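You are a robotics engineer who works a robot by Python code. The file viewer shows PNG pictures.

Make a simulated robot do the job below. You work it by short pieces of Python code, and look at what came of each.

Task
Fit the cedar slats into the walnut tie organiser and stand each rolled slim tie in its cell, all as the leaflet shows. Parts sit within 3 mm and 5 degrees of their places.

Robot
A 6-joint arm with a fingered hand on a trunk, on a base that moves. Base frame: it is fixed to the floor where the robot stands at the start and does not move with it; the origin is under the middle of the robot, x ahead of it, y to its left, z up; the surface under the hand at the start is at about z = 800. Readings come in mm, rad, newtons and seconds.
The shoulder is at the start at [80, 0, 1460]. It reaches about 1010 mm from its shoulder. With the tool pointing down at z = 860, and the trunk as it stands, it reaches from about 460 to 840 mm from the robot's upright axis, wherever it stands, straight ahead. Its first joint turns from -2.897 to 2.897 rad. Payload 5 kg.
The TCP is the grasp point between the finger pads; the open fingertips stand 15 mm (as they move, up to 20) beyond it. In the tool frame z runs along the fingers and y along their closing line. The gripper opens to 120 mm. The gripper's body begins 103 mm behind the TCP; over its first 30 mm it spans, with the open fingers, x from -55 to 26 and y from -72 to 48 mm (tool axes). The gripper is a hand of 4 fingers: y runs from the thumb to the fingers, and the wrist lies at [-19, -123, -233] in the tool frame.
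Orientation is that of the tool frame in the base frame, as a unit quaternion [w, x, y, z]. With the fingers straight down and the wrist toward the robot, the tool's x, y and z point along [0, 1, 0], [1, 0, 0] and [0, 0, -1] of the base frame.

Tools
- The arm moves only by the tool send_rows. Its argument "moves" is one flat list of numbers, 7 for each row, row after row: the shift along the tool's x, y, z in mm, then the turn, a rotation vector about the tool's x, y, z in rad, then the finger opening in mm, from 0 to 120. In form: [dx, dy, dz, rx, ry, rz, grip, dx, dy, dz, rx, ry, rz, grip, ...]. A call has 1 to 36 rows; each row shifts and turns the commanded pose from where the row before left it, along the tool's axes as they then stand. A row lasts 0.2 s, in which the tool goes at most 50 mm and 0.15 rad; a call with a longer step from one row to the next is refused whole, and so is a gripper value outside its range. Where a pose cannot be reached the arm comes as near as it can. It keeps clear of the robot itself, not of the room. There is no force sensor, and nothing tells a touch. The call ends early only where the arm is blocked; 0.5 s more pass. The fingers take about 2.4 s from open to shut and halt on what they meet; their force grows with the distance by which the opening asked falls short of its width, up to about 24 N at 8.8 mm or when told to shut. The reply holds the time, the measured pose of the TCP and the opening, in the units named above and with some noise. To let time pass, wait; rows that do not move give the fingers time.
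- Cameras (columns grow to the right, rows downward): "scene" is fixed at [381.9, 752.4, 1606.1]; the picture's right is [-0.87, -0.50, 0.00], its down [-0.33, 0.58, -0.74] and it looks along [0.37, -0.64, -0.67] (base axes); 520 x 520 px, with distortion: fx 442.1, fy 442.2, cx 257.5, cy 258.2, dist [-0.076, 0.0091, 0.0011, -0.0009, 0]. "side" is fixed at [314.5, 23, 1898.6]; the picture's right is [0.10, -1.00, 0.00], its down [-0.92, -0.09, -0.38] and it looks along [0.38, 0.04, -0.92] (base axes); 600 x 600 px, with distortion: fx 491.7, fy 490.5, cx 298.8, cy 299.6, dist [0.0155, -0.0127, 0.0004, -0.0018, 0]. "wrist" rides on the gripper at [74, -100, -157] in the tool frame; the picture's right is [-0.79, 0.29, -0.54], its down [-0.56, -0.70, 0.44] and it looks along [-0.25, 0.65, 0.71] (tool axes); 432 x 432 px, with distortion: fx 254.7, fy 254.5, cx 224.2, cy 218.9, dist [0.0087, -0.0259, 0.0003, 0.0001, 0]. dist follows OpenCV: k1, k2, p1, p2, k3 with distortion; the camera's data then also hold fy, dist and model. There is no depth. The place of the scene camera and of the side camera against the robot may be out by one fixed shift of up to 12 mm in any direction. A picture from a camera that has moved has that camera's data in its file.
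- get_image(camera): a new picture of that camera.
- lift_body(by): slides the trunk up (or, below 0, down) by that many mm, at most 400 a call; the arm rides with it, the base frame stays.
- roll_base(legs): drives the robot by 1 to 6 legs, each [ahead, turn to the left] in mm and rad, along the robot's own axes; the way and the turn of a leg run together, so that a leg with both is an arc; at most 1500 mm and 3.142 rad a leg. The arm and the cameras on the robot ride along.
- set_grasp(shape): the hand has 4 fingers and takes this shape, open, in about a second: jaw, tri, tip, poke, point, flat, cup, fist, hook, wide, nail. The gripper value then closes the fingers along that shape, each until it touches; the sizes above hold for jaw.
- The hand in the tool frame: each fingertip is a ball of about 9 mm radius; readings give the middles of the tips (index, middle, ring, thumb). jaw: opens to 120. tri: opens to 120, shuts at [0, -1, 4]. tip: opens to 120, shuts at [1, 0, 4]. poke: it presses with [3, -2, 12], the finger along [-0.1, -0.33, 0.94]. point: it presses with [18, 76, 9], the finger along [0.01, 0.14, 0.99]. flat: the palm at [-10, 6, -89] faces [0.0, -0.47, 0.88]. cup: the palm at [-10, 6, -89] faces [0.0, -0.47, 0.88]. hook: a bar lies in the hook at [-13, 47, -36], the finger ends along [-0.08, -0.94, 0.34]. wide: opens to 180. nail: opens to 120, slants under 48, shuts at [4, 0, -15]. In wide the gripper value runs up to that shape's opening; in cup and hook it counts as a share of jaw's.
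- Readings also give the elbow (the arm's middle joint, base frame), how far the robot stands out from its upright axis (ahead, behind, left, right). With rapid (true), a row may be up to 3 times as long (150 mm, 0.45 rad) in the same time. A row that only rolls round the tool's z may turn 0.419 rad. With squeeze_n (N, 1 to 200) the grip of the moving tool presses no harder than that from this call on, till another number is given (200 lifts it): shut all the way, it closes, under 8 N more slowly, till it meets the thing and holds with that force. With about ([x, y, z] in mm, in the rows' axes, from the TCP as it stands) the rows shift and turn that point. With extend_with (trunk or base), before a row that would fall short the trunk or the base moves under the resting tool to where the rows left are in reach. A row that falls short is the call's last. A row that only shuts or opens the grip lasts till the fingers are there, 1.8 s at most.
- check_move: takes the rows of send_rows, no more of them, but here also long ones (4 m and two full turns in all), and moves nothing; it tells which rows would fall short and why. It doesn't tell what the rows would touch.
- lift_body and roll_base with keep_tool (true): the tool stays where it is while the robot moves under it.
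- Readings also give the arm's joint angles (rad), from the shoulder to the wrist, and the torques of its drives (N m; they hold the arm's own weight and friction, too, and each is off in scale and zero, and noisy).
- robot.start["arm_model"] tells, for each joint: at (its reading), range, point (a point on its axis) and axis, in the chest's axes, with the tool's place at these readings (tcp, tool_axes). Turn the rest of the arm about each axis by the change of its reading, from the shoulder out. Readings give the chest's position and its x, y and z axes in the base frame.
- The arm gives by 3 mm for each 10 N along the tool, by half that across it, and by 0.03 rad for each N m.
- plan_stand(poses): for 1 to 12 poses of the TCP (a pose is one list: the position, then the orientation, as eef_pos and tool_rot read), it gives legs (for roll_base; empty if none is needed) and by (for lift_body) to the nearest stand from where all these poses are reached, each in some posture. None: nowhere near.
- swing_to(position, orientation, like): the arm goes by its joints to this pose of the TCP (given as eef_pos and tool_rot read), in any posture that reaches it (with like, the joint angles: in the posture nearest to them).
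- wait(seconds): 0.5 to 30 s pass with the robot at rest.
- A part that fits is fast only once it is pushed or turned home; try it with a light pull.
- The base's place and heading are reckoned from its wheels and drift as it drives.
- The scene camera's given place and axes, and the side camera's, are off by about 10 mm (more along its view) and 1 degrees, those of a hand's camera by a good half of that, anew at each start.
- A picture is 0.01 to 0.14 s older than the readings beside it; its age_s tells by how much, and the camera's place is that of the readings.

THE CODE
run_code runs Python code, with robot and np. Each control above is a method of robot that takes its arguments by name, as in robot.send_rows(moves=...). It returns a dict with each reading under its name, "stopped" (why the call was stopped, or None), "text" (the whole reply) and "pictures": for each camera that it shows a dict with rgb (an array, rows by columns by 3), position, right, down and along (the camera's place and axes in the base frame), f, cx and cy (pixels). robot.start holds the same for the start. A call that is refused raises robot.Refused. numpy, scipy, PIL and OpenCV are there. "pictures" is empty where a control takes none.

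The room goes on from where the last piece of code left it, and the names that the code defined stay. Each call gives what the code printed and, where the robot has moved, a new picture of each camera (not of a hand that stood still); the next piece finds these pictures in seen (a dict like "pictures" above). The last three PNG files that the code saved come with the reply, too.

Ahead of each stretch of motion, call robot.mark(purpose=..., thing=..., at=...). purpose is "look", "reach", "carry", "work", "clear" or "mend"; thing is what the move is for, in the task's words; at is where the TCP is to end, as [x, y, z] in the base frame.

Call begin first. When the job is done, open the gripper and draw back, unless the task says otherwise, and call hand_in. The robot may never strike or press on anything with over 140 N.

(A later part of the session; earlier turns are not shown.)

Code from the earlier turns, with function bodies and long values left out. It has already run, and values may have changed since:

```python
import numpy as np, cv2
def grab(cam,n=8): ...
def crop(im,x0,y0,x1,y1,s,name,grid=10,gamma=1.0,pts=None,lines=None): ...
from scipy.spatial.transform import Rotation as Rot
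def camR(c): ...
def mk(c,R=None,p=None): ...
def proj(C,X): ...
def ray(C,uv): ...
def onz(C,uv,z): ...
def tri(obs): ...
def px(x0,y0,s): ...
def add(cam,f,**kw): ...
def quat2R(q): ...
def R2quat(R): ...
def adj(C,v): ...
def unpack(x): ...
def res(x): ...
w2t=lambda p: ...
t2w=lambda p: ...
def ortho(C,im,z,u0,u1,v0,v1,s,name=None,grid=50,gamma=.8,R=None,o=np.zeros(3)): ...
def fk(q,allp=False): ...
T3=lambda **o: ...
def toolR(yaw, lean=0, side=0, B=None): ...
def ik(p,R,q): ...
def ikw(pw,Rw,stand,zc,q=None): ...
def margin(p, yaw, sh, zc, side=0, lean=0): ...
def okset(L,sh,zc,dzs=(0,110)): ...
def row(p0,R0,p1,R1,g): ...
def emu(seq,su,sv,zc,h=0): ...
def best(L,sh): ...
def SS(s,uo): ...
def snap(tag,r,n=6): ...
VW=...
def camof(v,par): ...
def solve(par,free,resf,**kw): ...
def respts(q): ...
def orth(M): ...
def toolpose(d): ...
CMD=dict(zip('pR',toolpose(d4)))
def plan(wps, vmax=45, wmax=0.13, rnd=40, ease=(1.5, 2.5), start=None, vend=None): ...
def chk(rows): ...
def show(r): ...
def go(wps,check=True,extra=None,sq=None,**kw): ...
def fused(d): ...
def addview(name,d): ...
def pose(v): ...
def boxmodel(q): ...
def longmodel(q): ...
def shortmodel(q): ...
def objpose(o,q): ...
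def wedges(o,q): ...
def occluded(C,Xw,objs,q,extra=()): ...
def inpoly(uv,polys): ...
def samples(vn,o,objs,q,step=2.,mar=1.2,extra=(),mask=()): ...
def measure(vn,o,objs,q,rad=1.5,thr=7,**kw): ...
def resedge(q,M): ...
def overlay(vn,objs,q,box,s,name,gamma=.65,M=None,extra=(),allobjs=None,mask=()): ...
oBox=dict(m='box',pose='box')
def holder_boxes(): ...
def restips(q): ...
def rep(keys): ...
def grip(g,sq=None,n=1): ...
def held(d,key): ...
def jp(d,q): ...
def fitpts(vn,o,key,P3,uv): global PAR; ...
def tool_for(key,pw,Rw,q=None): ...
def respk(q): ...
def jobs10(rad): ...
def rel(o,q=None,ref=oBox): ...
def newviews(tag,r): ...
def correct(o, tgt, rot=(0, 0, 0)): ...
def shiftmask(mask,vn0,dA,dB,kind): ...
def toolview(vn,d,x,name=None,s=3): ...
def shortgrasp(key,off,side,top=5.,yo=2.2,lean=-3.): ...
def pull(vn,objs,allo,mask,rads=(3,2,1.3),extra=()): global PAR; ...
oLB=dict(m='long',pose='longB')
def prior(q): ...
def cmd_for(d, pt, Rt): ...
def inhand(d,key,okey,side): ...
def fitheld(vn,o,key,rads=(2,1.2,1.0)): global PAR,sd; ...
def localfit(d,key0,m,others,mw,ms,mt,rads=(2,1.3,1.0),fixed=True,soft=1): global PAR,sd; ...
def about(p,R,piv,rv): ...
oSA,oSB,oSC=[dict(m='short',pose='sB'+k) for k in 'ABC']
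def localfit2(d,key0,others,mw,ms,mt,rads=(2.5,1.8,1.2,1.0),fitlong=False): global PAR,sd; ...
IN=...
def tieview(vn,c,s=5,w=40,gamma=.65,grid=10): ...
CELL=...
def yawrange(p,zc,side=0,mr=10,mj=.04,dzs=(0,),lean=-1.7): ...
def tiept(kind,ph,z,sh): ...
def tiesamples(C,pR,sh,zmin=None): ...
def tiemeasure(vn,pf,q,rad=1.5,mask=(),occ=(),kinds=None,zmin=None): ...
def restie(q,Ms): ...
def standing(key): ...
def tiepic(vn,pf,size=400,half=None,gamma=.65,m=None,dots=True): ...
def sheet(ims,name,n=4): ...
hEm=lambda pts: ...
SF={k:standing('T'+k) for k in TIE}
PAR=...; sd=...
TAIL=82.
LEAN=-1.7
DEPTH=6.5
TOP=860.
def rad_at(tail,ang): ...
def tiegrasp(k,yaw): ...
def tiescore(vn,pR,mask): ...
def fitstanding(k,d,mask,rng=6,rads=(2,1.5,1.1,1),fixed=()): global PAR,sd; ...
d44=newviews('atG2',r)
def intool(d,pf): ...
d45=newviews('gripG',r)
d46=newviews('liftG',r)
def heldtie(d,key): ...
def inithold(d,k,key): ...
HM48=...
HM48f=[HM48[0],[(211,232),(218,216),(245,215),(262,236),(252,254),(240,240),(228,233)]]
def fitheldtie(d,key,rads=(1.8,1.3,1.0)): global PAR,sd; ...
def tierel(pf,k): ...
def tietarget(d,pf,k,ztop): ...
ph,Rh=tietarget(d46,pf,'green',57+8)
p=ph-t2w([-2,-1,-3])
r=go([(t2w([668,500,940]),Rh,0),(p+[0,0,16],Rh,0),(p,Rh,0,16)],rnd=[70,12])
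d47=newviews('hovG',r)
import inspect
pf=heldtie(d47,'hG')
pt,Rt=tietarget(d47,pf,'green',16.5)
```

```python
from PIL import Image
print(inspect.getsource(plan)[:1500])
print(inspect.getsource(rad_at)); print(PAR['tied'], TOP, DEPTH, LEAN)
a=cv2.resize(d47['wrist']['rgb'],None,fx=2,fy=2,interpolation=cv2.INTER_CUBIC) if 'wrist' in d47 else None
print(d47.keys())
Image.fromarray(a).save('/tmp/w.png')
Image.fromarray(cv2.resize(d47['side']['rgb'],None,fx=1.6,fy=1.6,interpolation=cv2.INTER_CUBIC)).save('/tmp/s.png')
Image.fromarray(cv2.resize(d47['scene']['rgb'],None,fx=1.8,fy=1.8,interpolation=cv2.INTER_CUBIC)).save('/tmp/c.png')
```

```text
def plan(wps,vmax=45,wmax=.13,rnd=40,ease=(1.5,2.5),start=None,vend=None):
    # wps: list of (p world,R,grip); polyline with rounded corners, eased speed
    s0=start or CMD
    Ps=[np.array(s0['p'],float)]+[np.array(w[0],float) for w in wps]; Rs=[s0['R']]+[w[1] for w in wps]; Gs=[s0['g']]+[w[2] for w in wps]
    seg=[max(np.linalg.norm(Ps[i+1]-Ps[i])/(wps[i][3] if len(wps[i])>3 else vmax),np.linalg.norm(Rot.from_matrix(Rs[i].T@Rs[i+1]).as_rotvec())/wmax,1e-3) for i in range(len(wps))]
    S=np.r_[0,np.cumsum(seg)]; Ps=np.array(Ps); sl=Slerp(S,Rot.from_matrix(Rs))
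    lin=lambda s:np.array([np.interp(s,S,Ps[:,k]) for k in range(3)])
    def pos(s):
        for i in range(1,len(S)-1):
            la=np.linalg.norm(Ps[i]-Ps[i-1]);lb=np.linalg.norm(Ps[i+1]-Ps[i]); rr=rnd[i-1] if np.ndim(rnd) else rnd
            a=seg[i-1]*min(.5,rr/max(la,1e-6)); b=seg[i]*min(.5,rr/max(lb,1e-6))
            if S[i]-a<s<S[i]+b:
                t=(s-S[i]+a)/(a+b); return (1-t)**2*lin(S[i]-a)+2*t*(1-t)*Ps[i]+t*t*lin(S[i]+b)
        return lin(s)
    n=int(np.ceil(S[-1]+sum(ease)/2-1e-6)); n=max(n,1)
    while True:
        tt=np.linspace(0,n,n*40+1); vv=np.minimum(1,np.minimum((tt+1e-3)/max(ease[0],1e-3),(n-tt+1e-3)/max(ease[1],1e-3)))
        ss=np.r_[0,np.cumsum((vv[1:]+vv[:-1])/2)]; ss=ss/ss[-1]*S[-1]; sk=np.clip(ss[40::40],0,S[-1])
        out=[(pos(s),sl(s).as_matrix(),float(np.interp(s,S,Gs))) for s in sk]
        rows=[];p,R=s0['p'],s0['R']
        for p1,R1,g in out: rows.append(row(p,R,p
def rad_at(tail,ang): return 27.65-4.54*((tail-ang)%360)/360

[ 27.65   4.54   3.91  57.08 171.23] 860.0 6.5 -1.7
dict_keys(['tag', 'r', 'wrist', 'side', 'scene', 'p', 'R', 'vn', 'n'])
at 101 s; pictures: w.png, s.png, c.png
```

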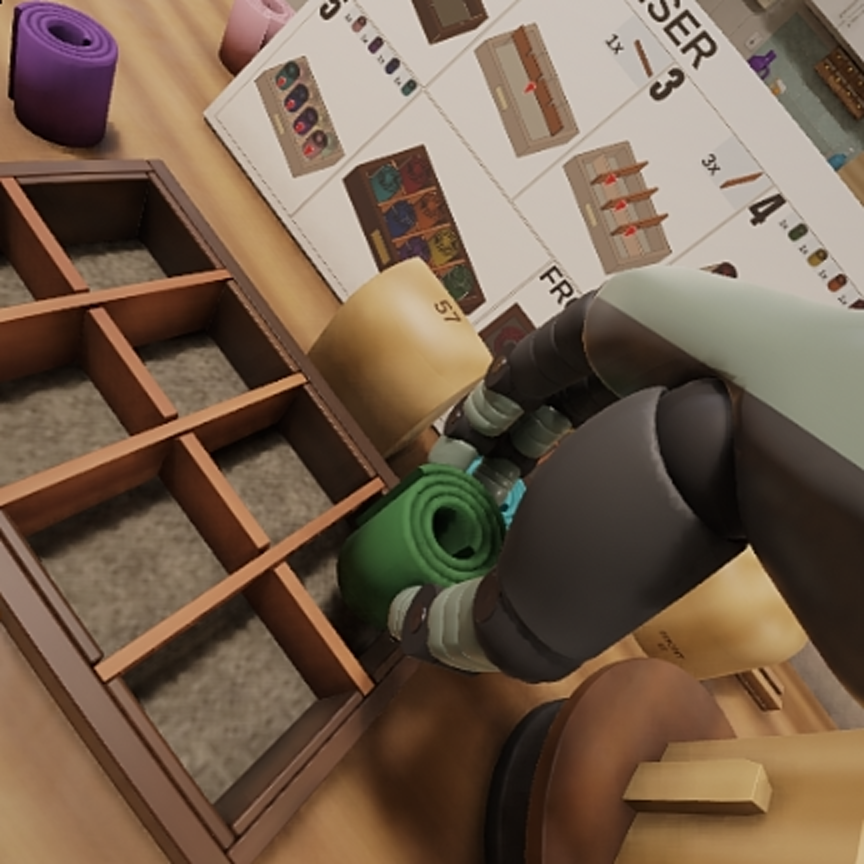

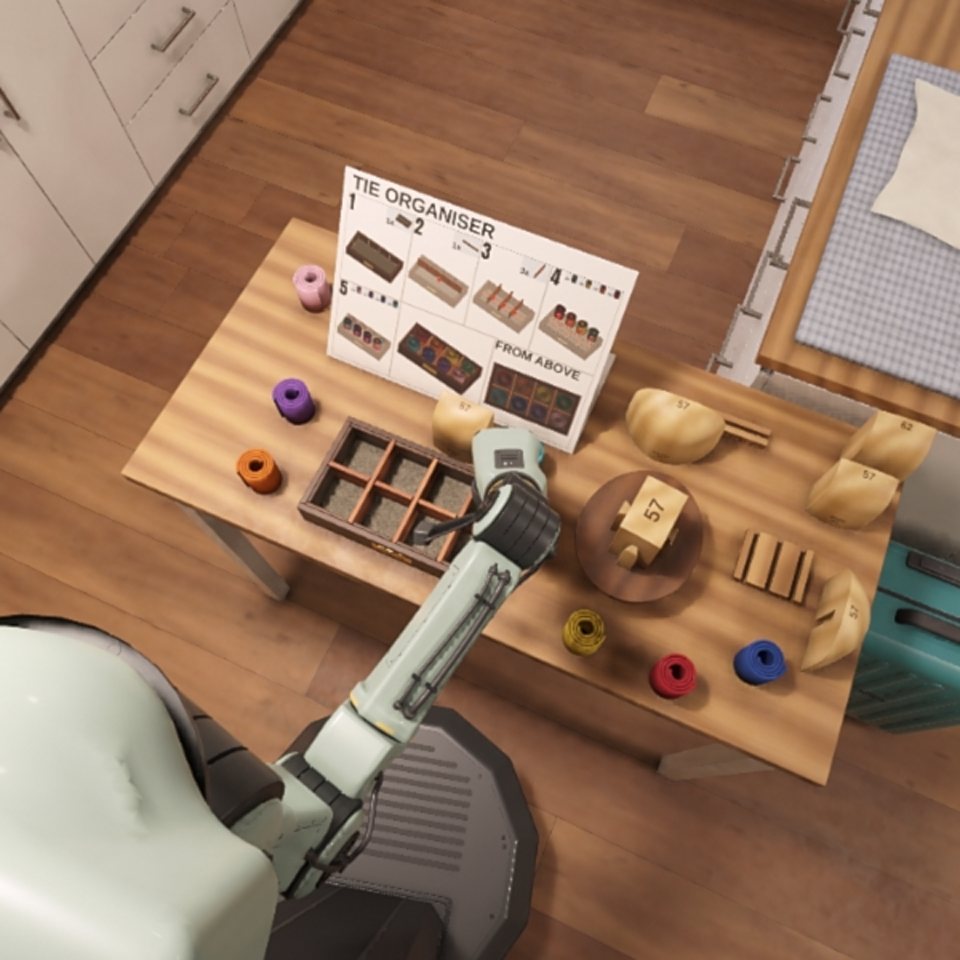

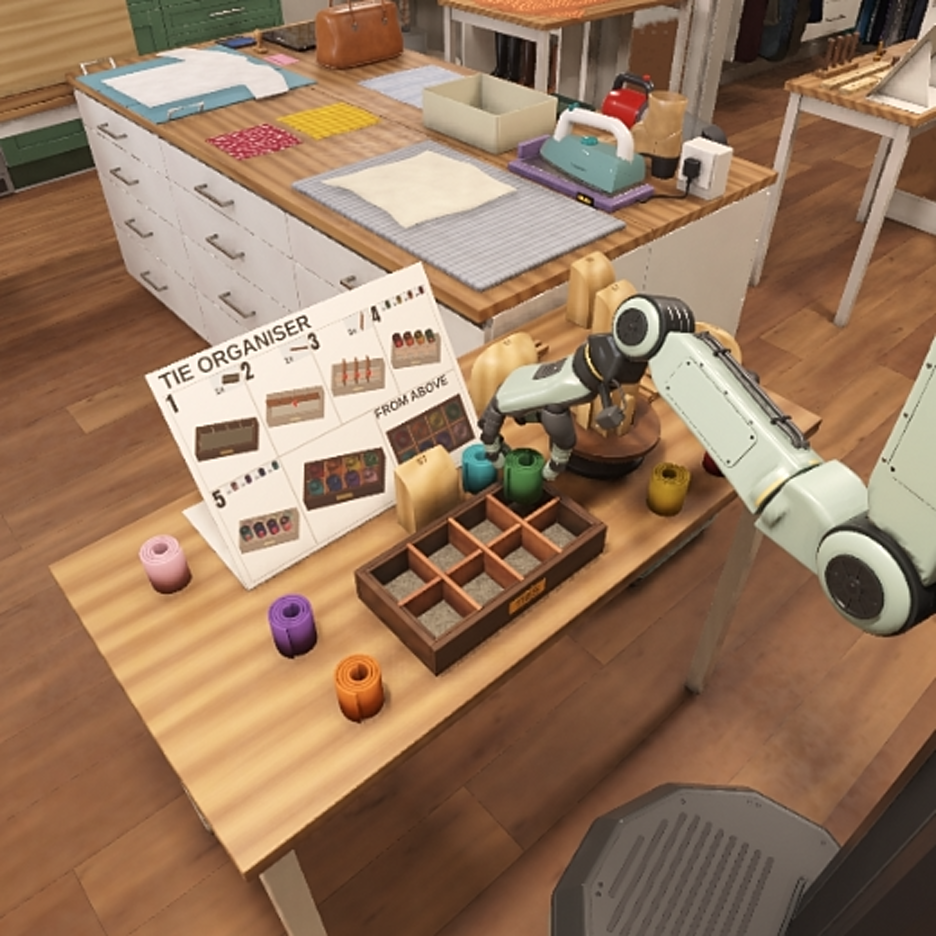

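```python
pf=heldtie(d47,'hG')
pt,Rt=tietarget(d47,pf,'green',18.0)
p,R=cmd_for(d47,pt,Rt)
robot.mark(purpose='carry',thing='green tie',at=[float(x) for x in pt])
r=go([(p,R,0,14)],ease=(1.5,3))
d48=newviews('green_down',r)
BM=HM48f+[[(160,225),(255,225),(255,320),(160,320)]]
pull(d48['vn'],[oBox,oLB,oSA],IN,BM)
pf=fitheldtie(d48,'hG'); tierel(pf,'green')
print(w2t(jp(d48,PAR)[0]))
Image.fromarray(tiepic(d48['vn'],pf,700,half=70)).save('/tmp/t.png')
```

```text
6 rows
t 102.8 tcp(table) [654.3 264.4 871.7] err [-0.5 -0.6 -0.1] rot err mrad [ 0.9 -4.3  3. ] w 45.3 stopped None
  tips [[10.1, 30.8, 5.5], [-11.4, 31.2, 3.6], [-33.8, -4.8, -77.5], [1.7, -34.7, 4.5]] q [0.49, -0.103, 0.0, 1.784, 0.454, -1.161, -0.75] chest z 1512.0 tq [0.52, 10.35, 1.74, 3.97, 0.46, 0.98, 0.12]
w48 [-5.41 -4.24  1.82 -1.09  0.91 -0.34] 138.20776874250873 1102
hG [  1.44  -1.57  -4.25   1.64  -1.37 -33.08] +- [0.18 0.28 0.4  0.34 0.3  0.64] cost 16.1 217
green top rel cell/rim [ 1.19  0.05 21.58] bottom [  2.55  -0.84 -35.4 ] tilt deg [-1.37  0.9 ] tail 82.4
[653.9  264.09 873.26]
at 103 s; pictures: scene, wrist, side, t.png
```

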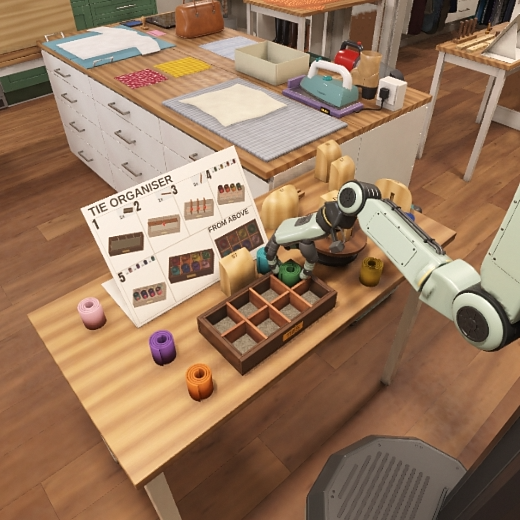

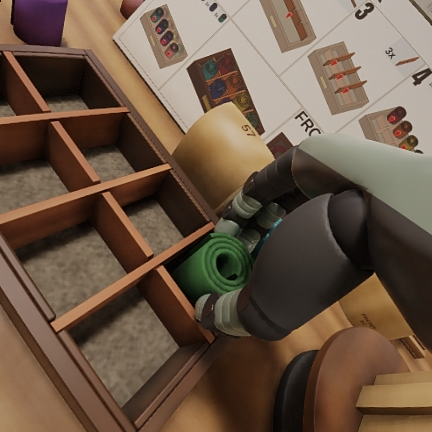

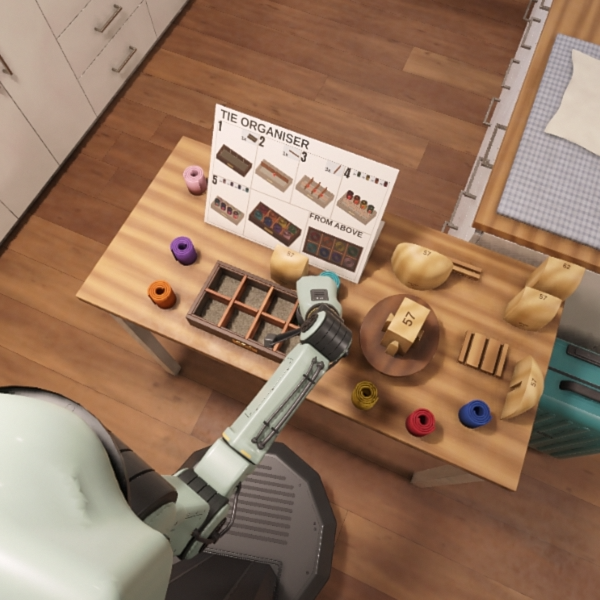

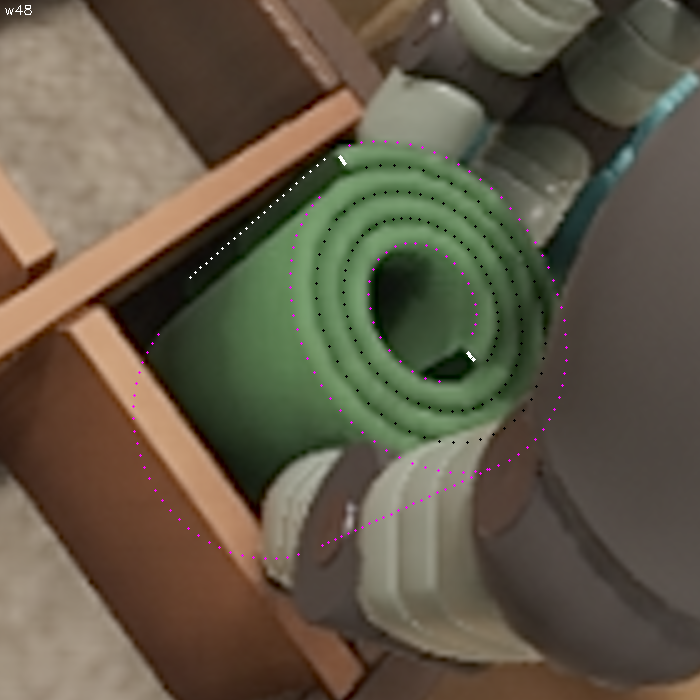

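```python
for n in range(40,49):
    d=globals().get('d%d'%n)
    if d is None: continue
    r_=d['r']; print(n,d['tag'],w2t(r_['eef_pos']).round(1),r_['joint torques'],r_['gripper_width'],r_['chest position'][2],PAR[VW[d['vn']]['jit']].round(4))
print(r['text'])
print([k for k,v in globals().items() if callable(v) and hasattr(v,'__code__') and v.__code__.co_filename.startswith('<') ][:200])
```

```text
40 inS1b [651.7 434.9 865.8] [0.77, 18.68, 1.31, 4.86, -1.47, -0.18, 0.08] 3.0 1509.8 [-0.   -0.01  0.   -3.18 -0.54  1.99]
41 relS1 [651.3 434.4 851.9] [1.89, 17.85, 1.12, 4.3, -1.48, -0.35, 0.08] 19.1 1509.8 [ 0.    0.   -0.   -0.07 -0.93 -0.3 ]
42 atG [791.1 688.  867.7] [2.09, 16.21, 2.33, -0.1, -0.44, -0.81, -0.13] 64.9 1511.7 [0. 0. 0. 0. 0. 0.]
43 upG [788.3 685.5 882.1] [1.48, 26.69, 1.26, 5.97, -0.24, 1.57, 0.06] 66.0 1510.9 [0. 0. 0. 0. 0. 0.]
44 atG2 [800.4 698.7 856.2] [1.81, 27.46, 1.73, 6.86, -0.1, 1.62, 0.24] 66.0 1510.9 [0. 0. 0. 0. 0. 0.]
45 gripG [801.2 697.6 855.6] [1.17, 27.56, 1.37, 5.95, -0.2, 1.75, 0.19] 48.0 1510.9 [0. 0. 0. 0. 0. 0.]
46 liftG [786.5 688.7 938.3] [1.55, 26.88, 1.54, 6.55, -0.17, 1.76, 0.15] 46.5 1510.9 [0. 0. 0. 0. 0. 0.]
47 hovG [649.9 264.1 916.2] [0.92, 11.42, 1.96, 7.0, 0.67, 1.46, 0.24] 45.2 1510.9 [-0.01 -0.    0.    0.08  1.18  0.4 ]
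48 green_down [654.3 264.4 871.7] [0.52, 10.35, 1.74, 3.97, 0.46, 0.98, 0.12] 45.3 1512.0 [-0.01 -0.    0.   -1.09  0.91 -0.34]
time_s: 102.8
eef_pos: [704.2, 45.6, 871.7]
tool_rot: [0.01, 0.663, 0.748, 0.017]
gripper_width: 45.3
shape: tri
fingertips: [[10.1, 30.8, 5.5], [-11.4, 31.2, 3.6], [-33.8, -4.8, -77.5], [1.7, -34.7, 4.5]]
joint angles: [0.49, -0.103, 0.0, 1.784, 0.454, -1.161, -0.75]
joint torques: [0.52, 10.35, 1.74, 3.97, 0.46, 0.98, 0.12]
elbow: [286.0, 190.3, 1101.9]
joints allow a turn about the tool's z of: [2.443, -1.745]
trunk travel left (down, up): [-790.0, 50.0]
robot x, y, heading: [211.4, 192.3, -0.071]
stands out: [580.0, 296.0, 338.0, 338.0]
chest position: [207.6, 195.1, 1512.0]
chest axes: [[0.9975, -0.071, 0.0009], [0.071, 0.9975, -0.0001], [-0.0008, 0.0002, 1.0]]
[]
at 103 s; pictures: none, as the robot has not moved
```

```python
p=CMD['p']+t2w([-2.0,0.6,-2.6])
r=go([(p,CMD['R'],0,3)],ease=(.5,.5))
d49=newviews('green_down2',r)
pull(d49['vn'],[oBox,oLB,oSA],IN,BM)
pf=fitheldtie(d49,'hG'); tierel(pf,'green')
print(w2t(jp(d49,PAR)[0]))
```

```text
2 rows
t 103.5 tcp(table) [652.5 264.1 871.8] err [-0.3 -1.5  2.6] rot err mrad [-3.   1.7  3. ] w 46.5 stopped None
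  tips [[10.1, 30.8, 5.5], [-11.4, 31.2, 3.6], [-33.8, -4.8, -77.5], [0.0, -34.3, 2.9]] q [0.487, -0.105, 0.0, 1.785, 0.447, -1.166, -0.745] chest z 1511.9 tq [0.76, 7.51, 1.42, 2.96, -0.18, 0.59, 0.04]
w49 [-4.6  -2.7  -0.27 -0.18  1.3   0.22] 97.35414296200655 1098
hG [  1.01  -0.76  -4.41   2.41  -1.34 -32.63] +- [0.18 0.28 0.39 0.32 0.29 0.64] cost 15.3 214
green top rel cell/rim [ 0.66  0.25 21.23] bottom [  0.78  -1.08 -35.75] tilt deg [-0.13  1.34] tail 82.7
[652.42 264.33 872.71]
at 103 s; pictures: scene, wrist, side
```

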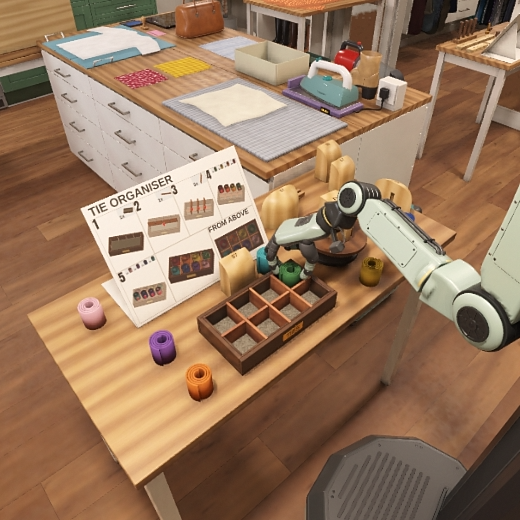

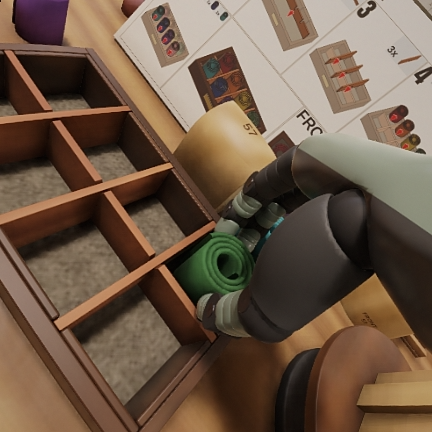

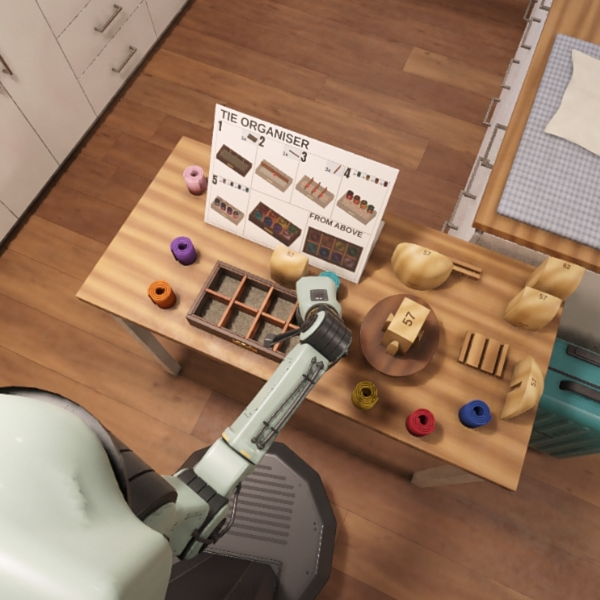

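```python
for d in (d45,d46,d47,d48,d49): print(d['r']['fingertips'])
pf=heldtie(d47,'hG')
pt,Rt=tietarget(d47,pf,'green',22.0)
p,R=cmd_for(d47,pt,Rt)
print(w2t(p-CMD['p']),Rot.from_matrix(R@CMD['R'].T).as_rotvec()*1000)
p=p+t2w([-0.7,0.3,0])
r=go([(p,CMD['R'],0,4)],ease=(.5,.5))
d50=newviews('green_down3',r)
pull(d50['vn'],[oBox,oLB,oSA],IN,BM)
pf=fitheldtie(d50,'hG'); tierel(pf,'green')
print(w2t(jp(d50,PAR)[0]))
```

```text
[[10.6, 31.5, 4.5], [-11.2, 32.0, 5.3], [-33.4, -8.0, -67.9], [0.0, -35.0, 3.3]]
[[10.9, 31.3, 3.1], [-11.4, 31.1, 4.6], [-33.8, -4.8, -77.5], [0.0, -35.0, 3.3]]
[[10.1, 30.8, 5.5], [-11.4, 31.1, 4.6], [-33.8, -4.8, -77.5], [1.7, -34.7, 4.5]]
[[10.1, 30.8, 5.5], [-11.4, 31.2, 3.6], [-33.8, -4.8, -77.5], [1.7, -34.7, 4.5]]
[[10.1, 30.8, 5.5], [-11.4, 31.2, 3.6], [-33.8, -4.8, -77.5], [0.0, -34.3, 2.9]]
[  0.54   0.45 -44.45] [49.16  0.93  2.75]
12 rows
t 105.7 tcp(table) [660.7 264.1 869.4] err [ 8.1 -2.3 44.7] rot err mrad [-17.5  38.6  -1.1] w 47.7 stopped stopped in row 10: the arm was blocked; the commanded pose is now the measured one
  tips [[11.3, 29.3, 4.5], [-10.7, 28.4, 3.8], [-33.8, -4.8, -77.5], [-0.1, -36.6, 3.0]] q [0.471, -0.073, 0.0, 1.772, 0.408, -1.201, -0.705] chest z 1508.8 tq [2.23, 10.84, 1.09, 3.95, -0.53, 1.4, 0.0]
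w50 [ 2.29  7.25 -9.    0.72  1.15  0.53] 192.2520282781634 1110
hG [  2.13  -0.85  -6.65   3.83  -1.12 -35.62] +- [0.26 0.39 0.57 0.32 0.36 1.9 ] cost 41.5 155
green top rel cell/rim [ 6.95  0.25 21.04] bottom [  3.03  -2.03 -35.78] tilt deg [3.94 2.29] tail 79.0
[659.01 263.28 870.2 ]
at 106 s; pictures: scene, wrist, side
```

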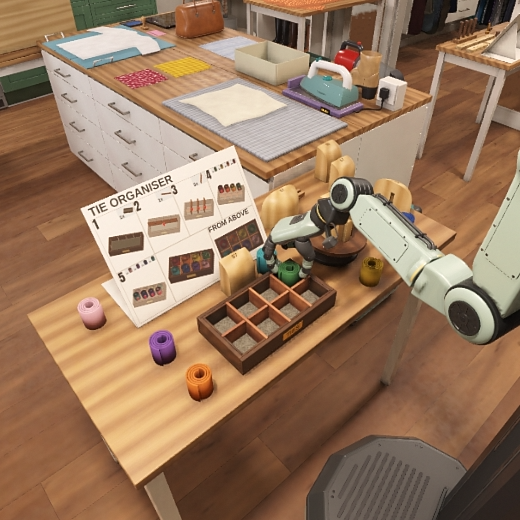

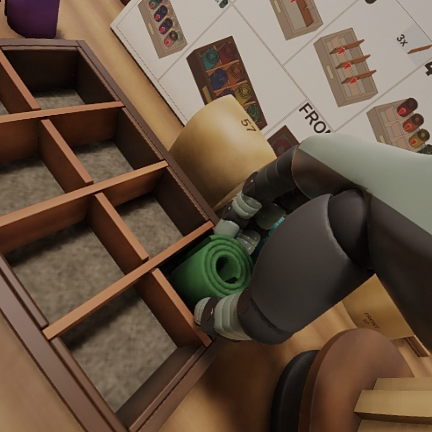

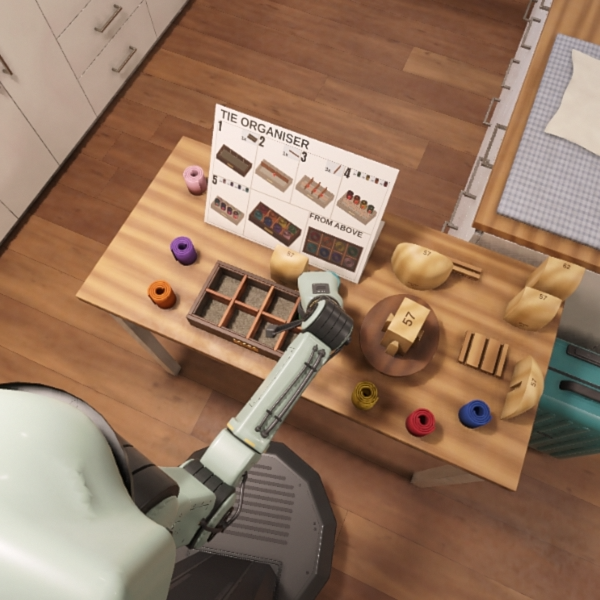

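```python
print(r['text'])
def dif(a,b,cam,box,s):
    x0,y0,x1,y1=box
    A=a[cam]['rgb'][y0:y1,x0:x1].astype(float);B=b[cam]['rgb'][y0:y1,x0:x1].astype(float)
    D=np.clip(128+3*(B-A),0,255)
    return cv2.resize(np.hstack([A,B,D]).astype(np.uint8),None,fx=s,fy=s,interpolation=cv2.INTER_CUBIC)
Image.fromarray(dif(d49,d50,'side',(180,240,340,380),3)).save('/tmp/a.png')
Image.fromarray(dif(d49,d50,'scene',(190,240,350,380),3)).save('/tmp/b.png')
overlay(d50['vn'],IN,PAR,(0,30,300,432),2.4,'/tmp/o.png')
```

```text
time_s: 105.7
eef_pos: [710.2, 43.3, 869.4]
tool_rot: [-0.006, 0.665, 0.747, 0.0]
gripper_width: 47.7
shape: tri
fingertips: [[11.3, 29.3, 4.5], [-10.7, 28.4, 3.8], [-33.8, -4.8, -77.5], [-0.1, -36.6, 3.0]]
joint angles: [0.471, -0.073, 0.0, 1.772, 0.408, -1.201, -0.705]
joint torques: [2.23, 10.84, 1.09, 3.95, -0.53, 1.4, 0.0]
elbow: [299.6, 183.9, 1099.0]
joints allow a turn about the tool's z of: [2.443, -1.92]
trunk travel left (down, up): [-790.0, 50.0]
robot x, y, heading: [211.6, 192.3, -0.071]
stands out: [587.0, 296.0, 338.0, 338.0]
chest position: [212.8, 193.1, 1508.8]
chest axes: [[0.9975, -0.071, -0.0016], [0.071, 0.9975, 0.0005], [0.0016, -0.0006, 1.0]]
stopped in row 10: the arm was blocked; the commanded pose is now the measured one
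at 106 s; pictures: a.png, b.png, o.png
```

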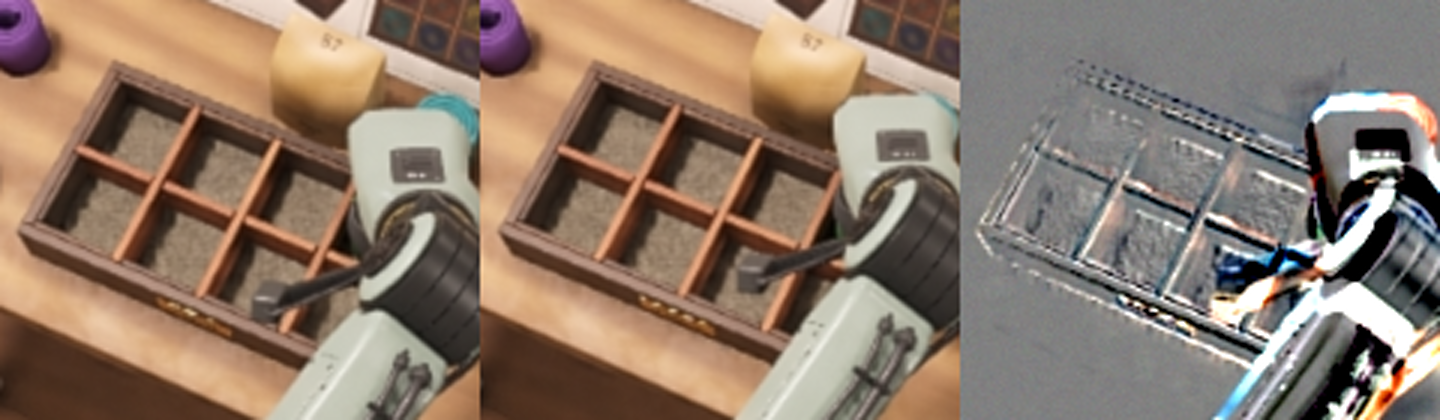

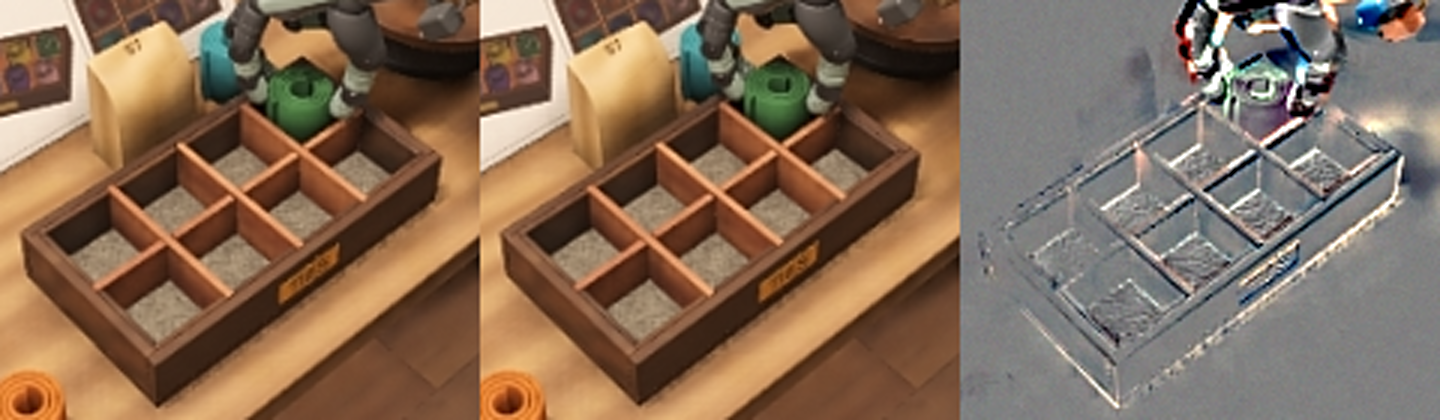

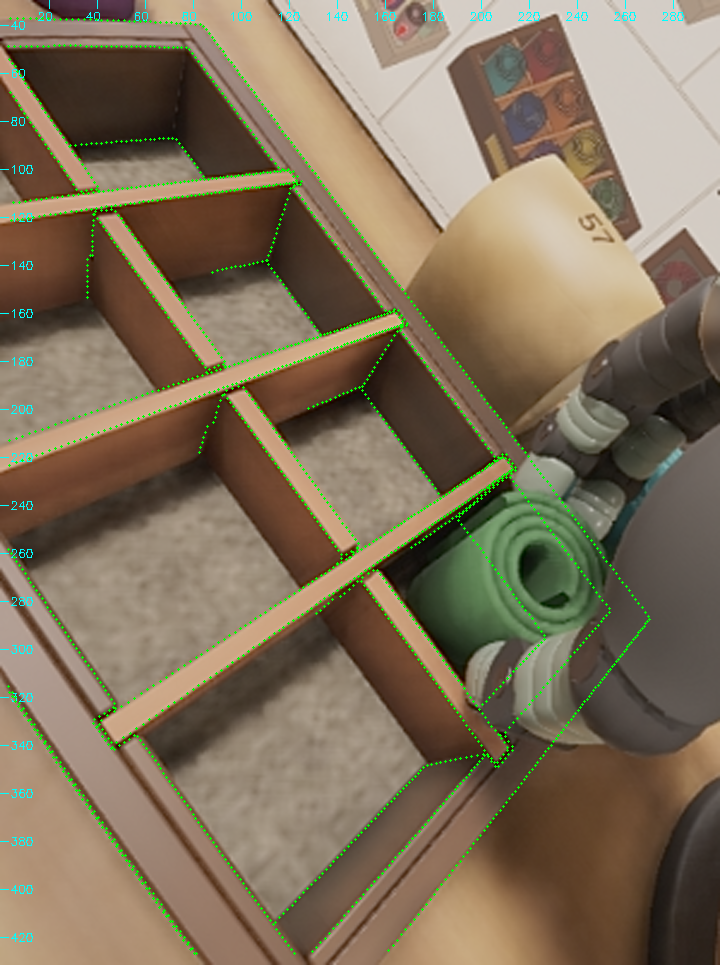

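```python
pb,Rb=pose(PAR['box'])
for d in (d47,d48,d49,d50):
    p,R=jp(d,PAR); T=np.array(d['r']['fingertips'])[[0,1,3]]
    X=(p+T@R.T-t2w(CELL['green']))@Rb
    print(d['tag'],X.round(1).tolist(), 'Rz',(Rb.T@R[:,2]).round(3))
print(PAR['box'], [ (k,PAR[k]) for k in PAR if 'box' in k.lower() or k in('dim','dims','bd')])
print([k for k in PAR if not k.startswith('j')])
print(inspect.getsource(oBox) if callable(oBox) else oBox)
```

```text
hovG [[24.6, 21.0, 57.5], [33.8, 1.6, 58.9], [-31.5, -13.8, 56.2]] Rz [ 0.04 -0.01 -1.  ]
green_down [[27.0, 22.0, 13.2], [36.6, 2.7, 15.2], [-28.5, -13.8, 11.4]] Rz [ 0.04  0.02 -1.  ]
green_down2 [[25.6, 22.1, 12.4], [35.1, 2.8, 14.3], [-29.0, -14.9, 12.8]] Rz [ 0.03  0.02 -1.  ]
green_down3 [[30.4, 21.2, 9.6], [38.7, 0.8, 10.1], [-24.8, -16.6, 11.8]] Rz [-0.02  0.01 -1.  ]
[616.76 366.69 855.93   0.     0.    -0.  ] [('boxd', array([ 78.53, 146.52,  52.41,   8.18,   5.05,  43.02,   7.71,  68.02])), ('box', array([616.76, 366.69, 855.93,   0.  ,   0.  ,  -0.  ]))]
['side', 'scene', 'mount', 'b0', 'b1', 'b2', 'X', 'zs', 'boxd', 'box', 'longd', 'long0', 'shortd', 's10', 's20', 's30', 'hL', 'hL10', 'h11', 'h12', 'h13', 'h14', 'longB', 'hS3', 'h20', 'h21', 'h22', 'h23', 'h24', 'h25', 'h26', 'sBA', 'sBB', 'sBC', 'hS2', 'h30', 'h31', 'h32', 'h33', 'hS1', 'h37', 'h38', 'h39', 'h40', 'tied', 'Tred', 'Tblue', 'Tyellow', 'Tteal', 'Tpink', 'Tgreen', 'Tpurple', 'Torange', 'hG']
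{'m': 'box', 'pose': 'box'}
at 106 s; pictures: none, as the robot has not moved
```

```python
KEYS=['box','longB','sBA','sBB','sBC']
def shifted(q,s):
    q=dict(q); c=q['box'][:3].copy(); Rz=Rot.from_rotvec([0,0,s[2]])
    for k in KEYS:
        v=q[k].copy(); v[:3]=c+Rz.apply(v[:3]-c)+[s[0],s[1],0]; v[3:]=(Rz*Rot.from_rotvec(v[3:])).as_rotvec(); q[k]=v
    return q
def boxshift(n,masks,s0=(0,0,0)):
    q=dict(PAR); q['sh']=np.array(s0,float)
    for rad in (1.8,1.3,1.0):
        qq=shifted(q,q['sh']); Ml=[measure(c+str(n),o,IN,qq,rad=rad,mask=masks[c]) for c in('side','scene') for o in IN]
        q,sd,s=solve(q,['sh'],lambda z:resedge(shifted(z,z['sh']),Ml),max_nfev=12)
    print(n,q['sh']*[1,1,57.3],sd['sh']*[1,1,57.3],round(s.cost,1),len(s.fun)); return q['sh']
MS={'side':[[(290,265),(360,265),(360,400),(255,400),(255,325),(290,318)]],'scene':[[(255,220),(325,220),(325,290),(270,292)]]}
s49=boxshift(49,MS); s50=boxshift(50,MS,(1.5,0,0)); s47=boxshift(47,MS); s46=boxshift(46,MS)
```

```text
49 [-0.   -0.1  -0.03] [0.07 0.08 0.05] 58.0 1005
50 [ 1.53 -0.68  0.56] [0.07 0.08 0.05] 57.9 999
47 [ 0.01 -0.07 -0.04] [0.07 0.08 0.05] 58.1 1000
46 [ 0.03 -0.06 -0.07] [0.07 0.08 0.05] 65.4 982
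at 106 s; pictures: none, as the robot has not moved
```

```python
def applyshift(s):
    global PAR
    c=PAR['box'][:3].copy(); Rz=Rot.from_rotvec([0,0,s[2]])
    for k in CELL: CELL[k]=c+Rz.apply(CELL[k]-c)+[s[0],s[1],0]
    PAR=shifted(PAR,s)
PARold=dict(PAR)
applyshift(s50-(s49+s47)/2)
print(CELL)
_newviews=newviews
def newviews(tag,r):
    d=_newviews(tag,r); d['cmd']=dict(p=CMD['p'].copy(),R=CMD['R'].copy(),g=CMD['g']); return d
def cmd_for(d,pt,Rt):
    p,R=jp(d,PAR); return pt+(d['cmd']['p']-p),Rt@R.T@d['cmd']['R']
Rfree=CMD['R'].copy()
_go=go
def go(wps,maxdown=None,**kw):
    r=_go(wps,**kw)
    if r['stopped']: CMD.update(p=np.array(r['eef_pos'],float),R=quat2R(r['tool_rot'])); print('!! CMD reset to measured')
    return r
PAR['jw50']=np.zeros(6)
pull('w50',[oBox,oLB,oSA],IN,BM)
pf=fitheldtie(d50,'hG'); tierel(pf,'green'); print(w2t(jp(d50,PAR)[0]))
Image.fromarray(tiepic('w50',pf,700,half=60)).save('/tmp/t.png')
print(w2t(d50['p']),w2t(np.array(d50['r']['eef_pos'])), Rot.from_matrix(d50['R']@quat2R(d50['r']['tool_rot']).T).as_rotvec()*1000)
```

```text
{'red': array([651.49, 468.36, 855.87]), 'orange': array([652.02, 400.36, 855.87]), 'yellow': array([652.55, 332.37, 855.86]), 'green': array([653.07, 264.37, 855.86]), 'teal': array([583.49, 467.84, 856.01]), 'blue': array([584.02, 399.84, 856.  ]), 'purple': array([584.55, 331.84, 856.  ]), 'pink': array([585.07, 263.84, 856.  ])}
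w50 [-3.88  3.63 -1.43  1.31  0.77  1.12] 130.1633055690308 1117
hG [  2.47  -1.49  -7.86   3.87  -0.94 -38.69] +- [0.23 0.34 0.49 0.27 0.3  0.8 ] cost 37.4 168
green top rel cell/rim [ 5.33  0.46 23.58] bottom [  1.6   -1.93 -33.25] tilt deg [3.75 2.4 ] tail 75.8
[660.73 263.26 871.54]
[660.12 263.05 870.57] [660.69 264.11 869.4 ] [ 0.58 -0.54 -1.22]
at 106 s; pictures: t.png
```

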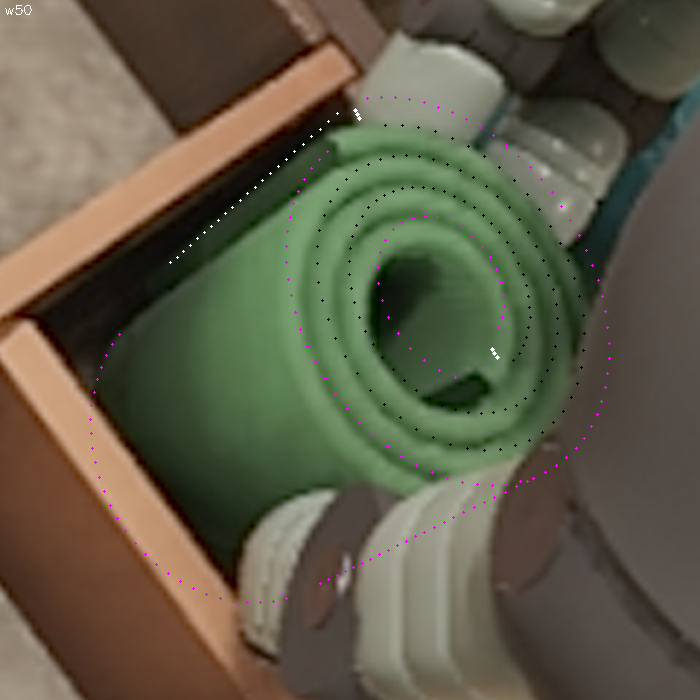

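```python
def searchheld(d,key,h0,rng=4,mask=None):
    global PAR
    best=(-1,None); pf=heldtie(d,key)
    for dx in np.arange(-rng,rng+.1,1.):
        for dy in np.arange(-rng,rng+.1,1.):
            for dz in (-2,0,2):
                q=dict(PAR); q[key]=h0+[dx,dy,dz,0,0,0]; sc=tiescore(d['vn'],pf(q),mask or HM48)
                if sc>best[0]: best=(sc,q[key])
    PAR[key]=best[1]; print('search',best[0],best[1]-h0)
h49=np.array([1.01,-.76,-4.41,2.41/57.3,-1.34/57.3,-32.63/57.3])
searchheld(d50,'hG',h49)
pf=fitheldtie(d50,'hG',rads=(1.3,1.1,1,1)); tierel(pf,'green')
Image.fromarray(tiepic('w50',pf,700,half=60)).save('/tmp/t.png')
```

```text
search 3.8108665991583583 [-4. -2.  2.  0.  0.  0.]
hG [ -3.87  -3.07  -2.2    1.99   0.56 -32.03] +- [0.21 0.37 0.47 0.38 0.3  1.19] cost 29.9 127
green top rel cell/rim [ 6.44 -5.97 17.91] bottom [  3.79  -6.23 -39.03] tilt deg [2.66 0.27] tail 82.3
at 106 s; pictures: t.png
```

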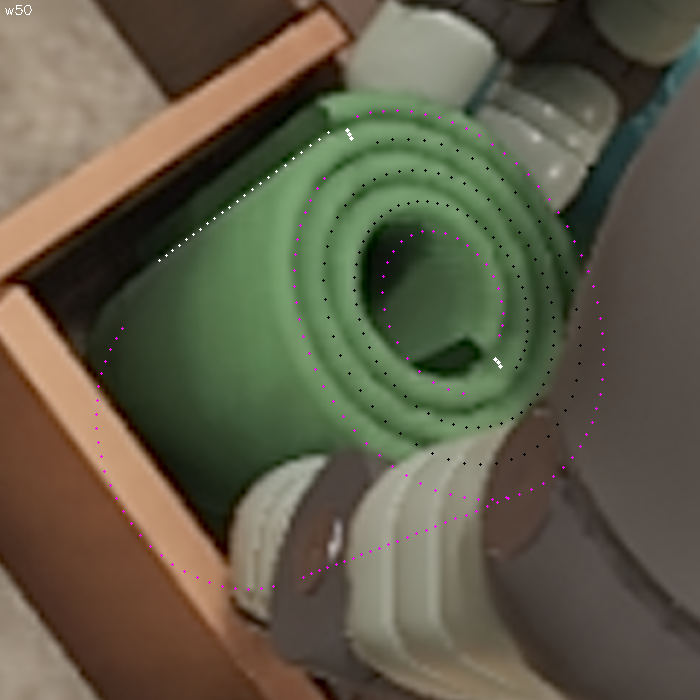

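```python
def tiequal(vn,pf,q,mask):
    m=tiemeasure(vn,pf,q,rad=1.0,mask=mask); res=restie(q,[m])/np.maximum(m['w'],1e-6)
    return (np.exp(-(res/.5)**2)*np.minimum(m['w'],1.5)).sum()
def multiheld(d,key,h0,offs,mask=None,verbose=False):
    global PAR,sd
    mask=mask or HM48; pf=heldtie(d,key); out=[]
    for o in offs:
        q=dict(PAR); q[key]=h0+np.r_[o,np.zeros(6-len(o))]
        for rad in (1.6,1.2,1.0):
            Ms=[tiemeasure(d['vn'],pf,q,rad=rad,mask=mask)]
            q,sd_,s=solve(q,[key],lambda z:np.r_[restie(z,Ms),(z[key]-h0)/[2.5,2.5,1.,.05,.05,.08]],max_nfev=8)
        out.append((tiequal(d['vn'],pf,q,mask),q[key]))
        if verbose: print(o,round(out[-1][0],1),q[key]*[1,1,1,57.3,57.3,57.3])
    b=max(out,key=lambda t:t[0]); PAR[key]=b[1]; print(key,'qual',round(b[0],1),b[1]*[1,1,1,57.3,57.3,57.3]); return pf
OFF=[(x,y) for x in(-2,0,2) for y in(-2,0,2)]
pf=multiheld(d50,'hG',h49+[0,-2.4,0,0,0,0],OFF,verbose=True); tierel(pf,'green')
Image.fromarray(tiepic('w50',pf,700,half=60)).save('/tmp/t.png')
```

```text
(-2, -2) 96.5 [ -0.29  -3.28  -2.77   2.93  -3.66 -36.07]
(-2, 0) 165.8 [  0.35  -2.7   -2.96   1.43  -2.58 -40.66]
(-2, 2) 86.6 [ -0.58  -3.12  -7.93   5.02  -2.61 -31.88]
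(0, -2) 210.0 [  1.29  -4.32  -5.07   0.94  -0.06 -30.56]
(0, 0) 213.3 [  0.86  -3.61  -4.08   0.13   0.07 -32.26]
(0, 2) 120.1 [ -0.14  -1.16  -2.18   2.56   0.72 -32.91]
(2, -2) 201.5 [  1.68  -4.96  -5.99   1.6    0.24 -31.92]
(2, 0) 212.8 [  1.14  -4.05  -4.71   0.67   0.11 -32.45]
(2, 2) 63.5 [  2.78   0.51  -2.84   4.56  -2.41 -36.37]
hG qual 213.3 [  0.86  -3.61  -4.08   0.13   0.07 -32.26]
green top rel cell/rim [ 4.02 -1.88 19.81] bottom [  3.25  -1.83 -37.18] tilt deg [ 0.77 -0.06] tail 82.1
at 106 s; pictures: t.png
```

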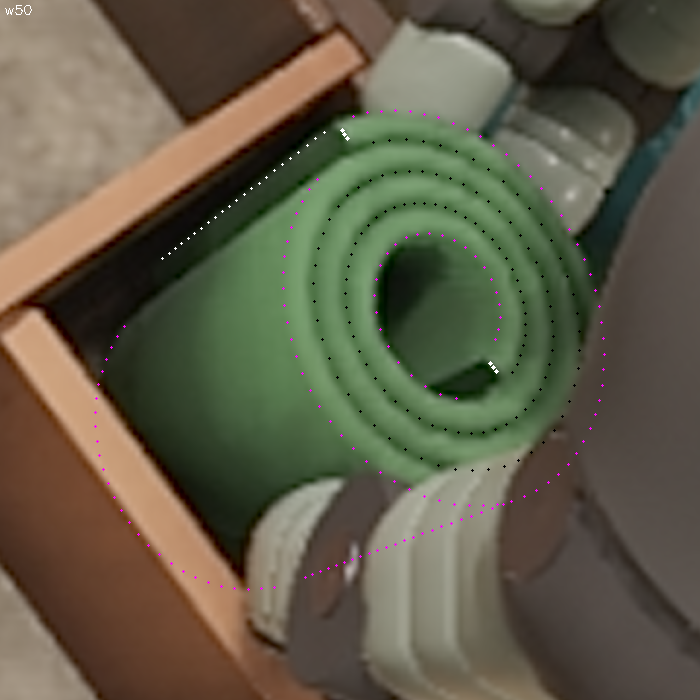

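```python
g_=robot.get_image(camera='wrist'); print({k:v for k,v in g_.items() if k!='pictures'})
C=g_['pictures']['wrist']; print({k:v for k,v in C.items() if k!='rgb'})
print(d50['wrist'].keys(), d50['wrist']['position'] if 'position' in d50['wrist'] else None)
print(robot.check_move(moves=[0,0,-5,0,0,0,0])['text'])
```

```text
{'stopped': None, 'text': 'taken', 'taken': ''}
{'position': array([ 603.4,  102.2, 1030.3]), 'right': array([ 0.38, -0.76,  0.53]), 'down': array([-0.64, -0.63, -0.44]), 'along': array([ 0.67, -0.17, -0.72]), 'f': 254.7, 'cx': 224.2, 'cy': 218.9, 'fy': 254.5, 'dist': array([ 0.01, -0.03,  0.  ,  0.  ,  0.  ]), 'model': 'radial', 'age_s': 0.037}
dict_keys(['position', 'right', 'down', 'along', 'f', 'cx', 'cy', 'fy', 'dist', 'model', 'age_s', 'rgb', 'f32', 'std']) [ 603.4  102.2 1030.3]
every row is in reach
fingertips at the last pose, as now bent (base frame): [[735.0, 57.0, 867.0], [738.0, 35.0, 867.0], [706.0, 8.0, 949.0], [671.0, 39.0, 868.0]]
at 106 s; pictures: scene, wrist, side
```

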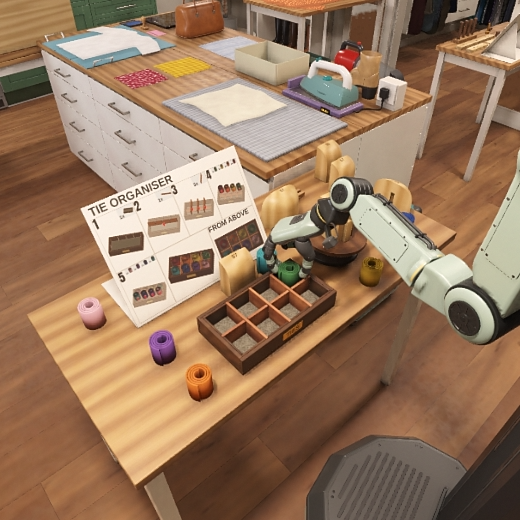

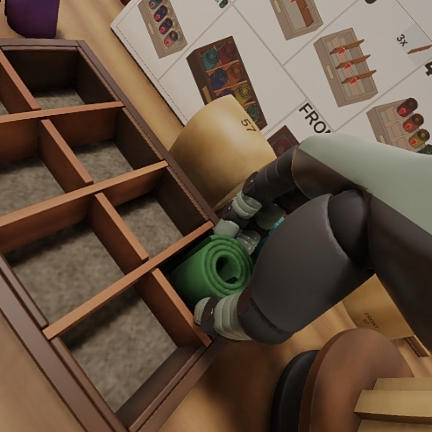

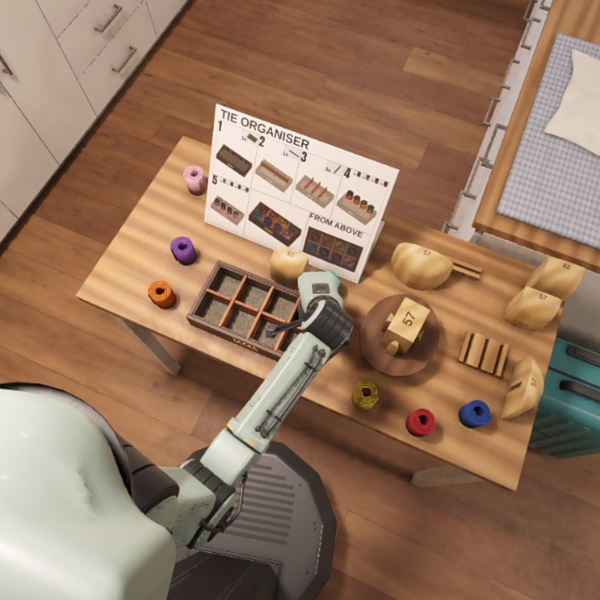

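```python
import re,ast
def tipsat(m):
    t=robot.check_move(moves=[float(x) for x in m])['text']; s=re.search(r'base frame\): (\[\[.*?\]\])',t); return np.array(ast.literal_eval(s.group(1))) if s else None
def getcmd(tips):
    rng=np.random.default_rng(0); A=[];B=[]
    for i in range(24):
        s=np.r_[rng.uniform(-120,120,2),rng.uniform(-150,20)]; T=tipsat(np.r_[s,0,0,0,CMD['g']])
        if T is None: continue
        A.append(s);B.append(T.mean(0))
    A=np.array(A);B=np.array(B); Rm,_=Rot.align_vectors(B-B.mean(0),A-A.mean(0)); R=Rm.as_matrix()
    p=B.mean(0)-R@(A.mean(0)+np.mean(tips,0)); print('n',len(A),'res',(B-B.mean(0)-(A-A.mean(0))@R.T).std(0)); return p,R
pc,Rc=getcmd(d50['r']['fingertips'])
print(w2t(pc), w2t(np.array(d50['r']['eef_pos'])-pc), w2t(Rot.from_matrix(quat2R(d50['r']['tool_rot'])@Rc.T).as_rotvec())*1000, w2t(Rot.from_matrix(Rc@Rfree.T).as_rotvec())*1000)
```

```text
n 24 res [0.08 0.13 0.21]
[658.32 262.92 866.51] [2.37 1.19 2.89] [-0.13  8.69  4.22] [-17.33  29.93  -5.39]
at 106 s; pictures: scene, wrist, side
```

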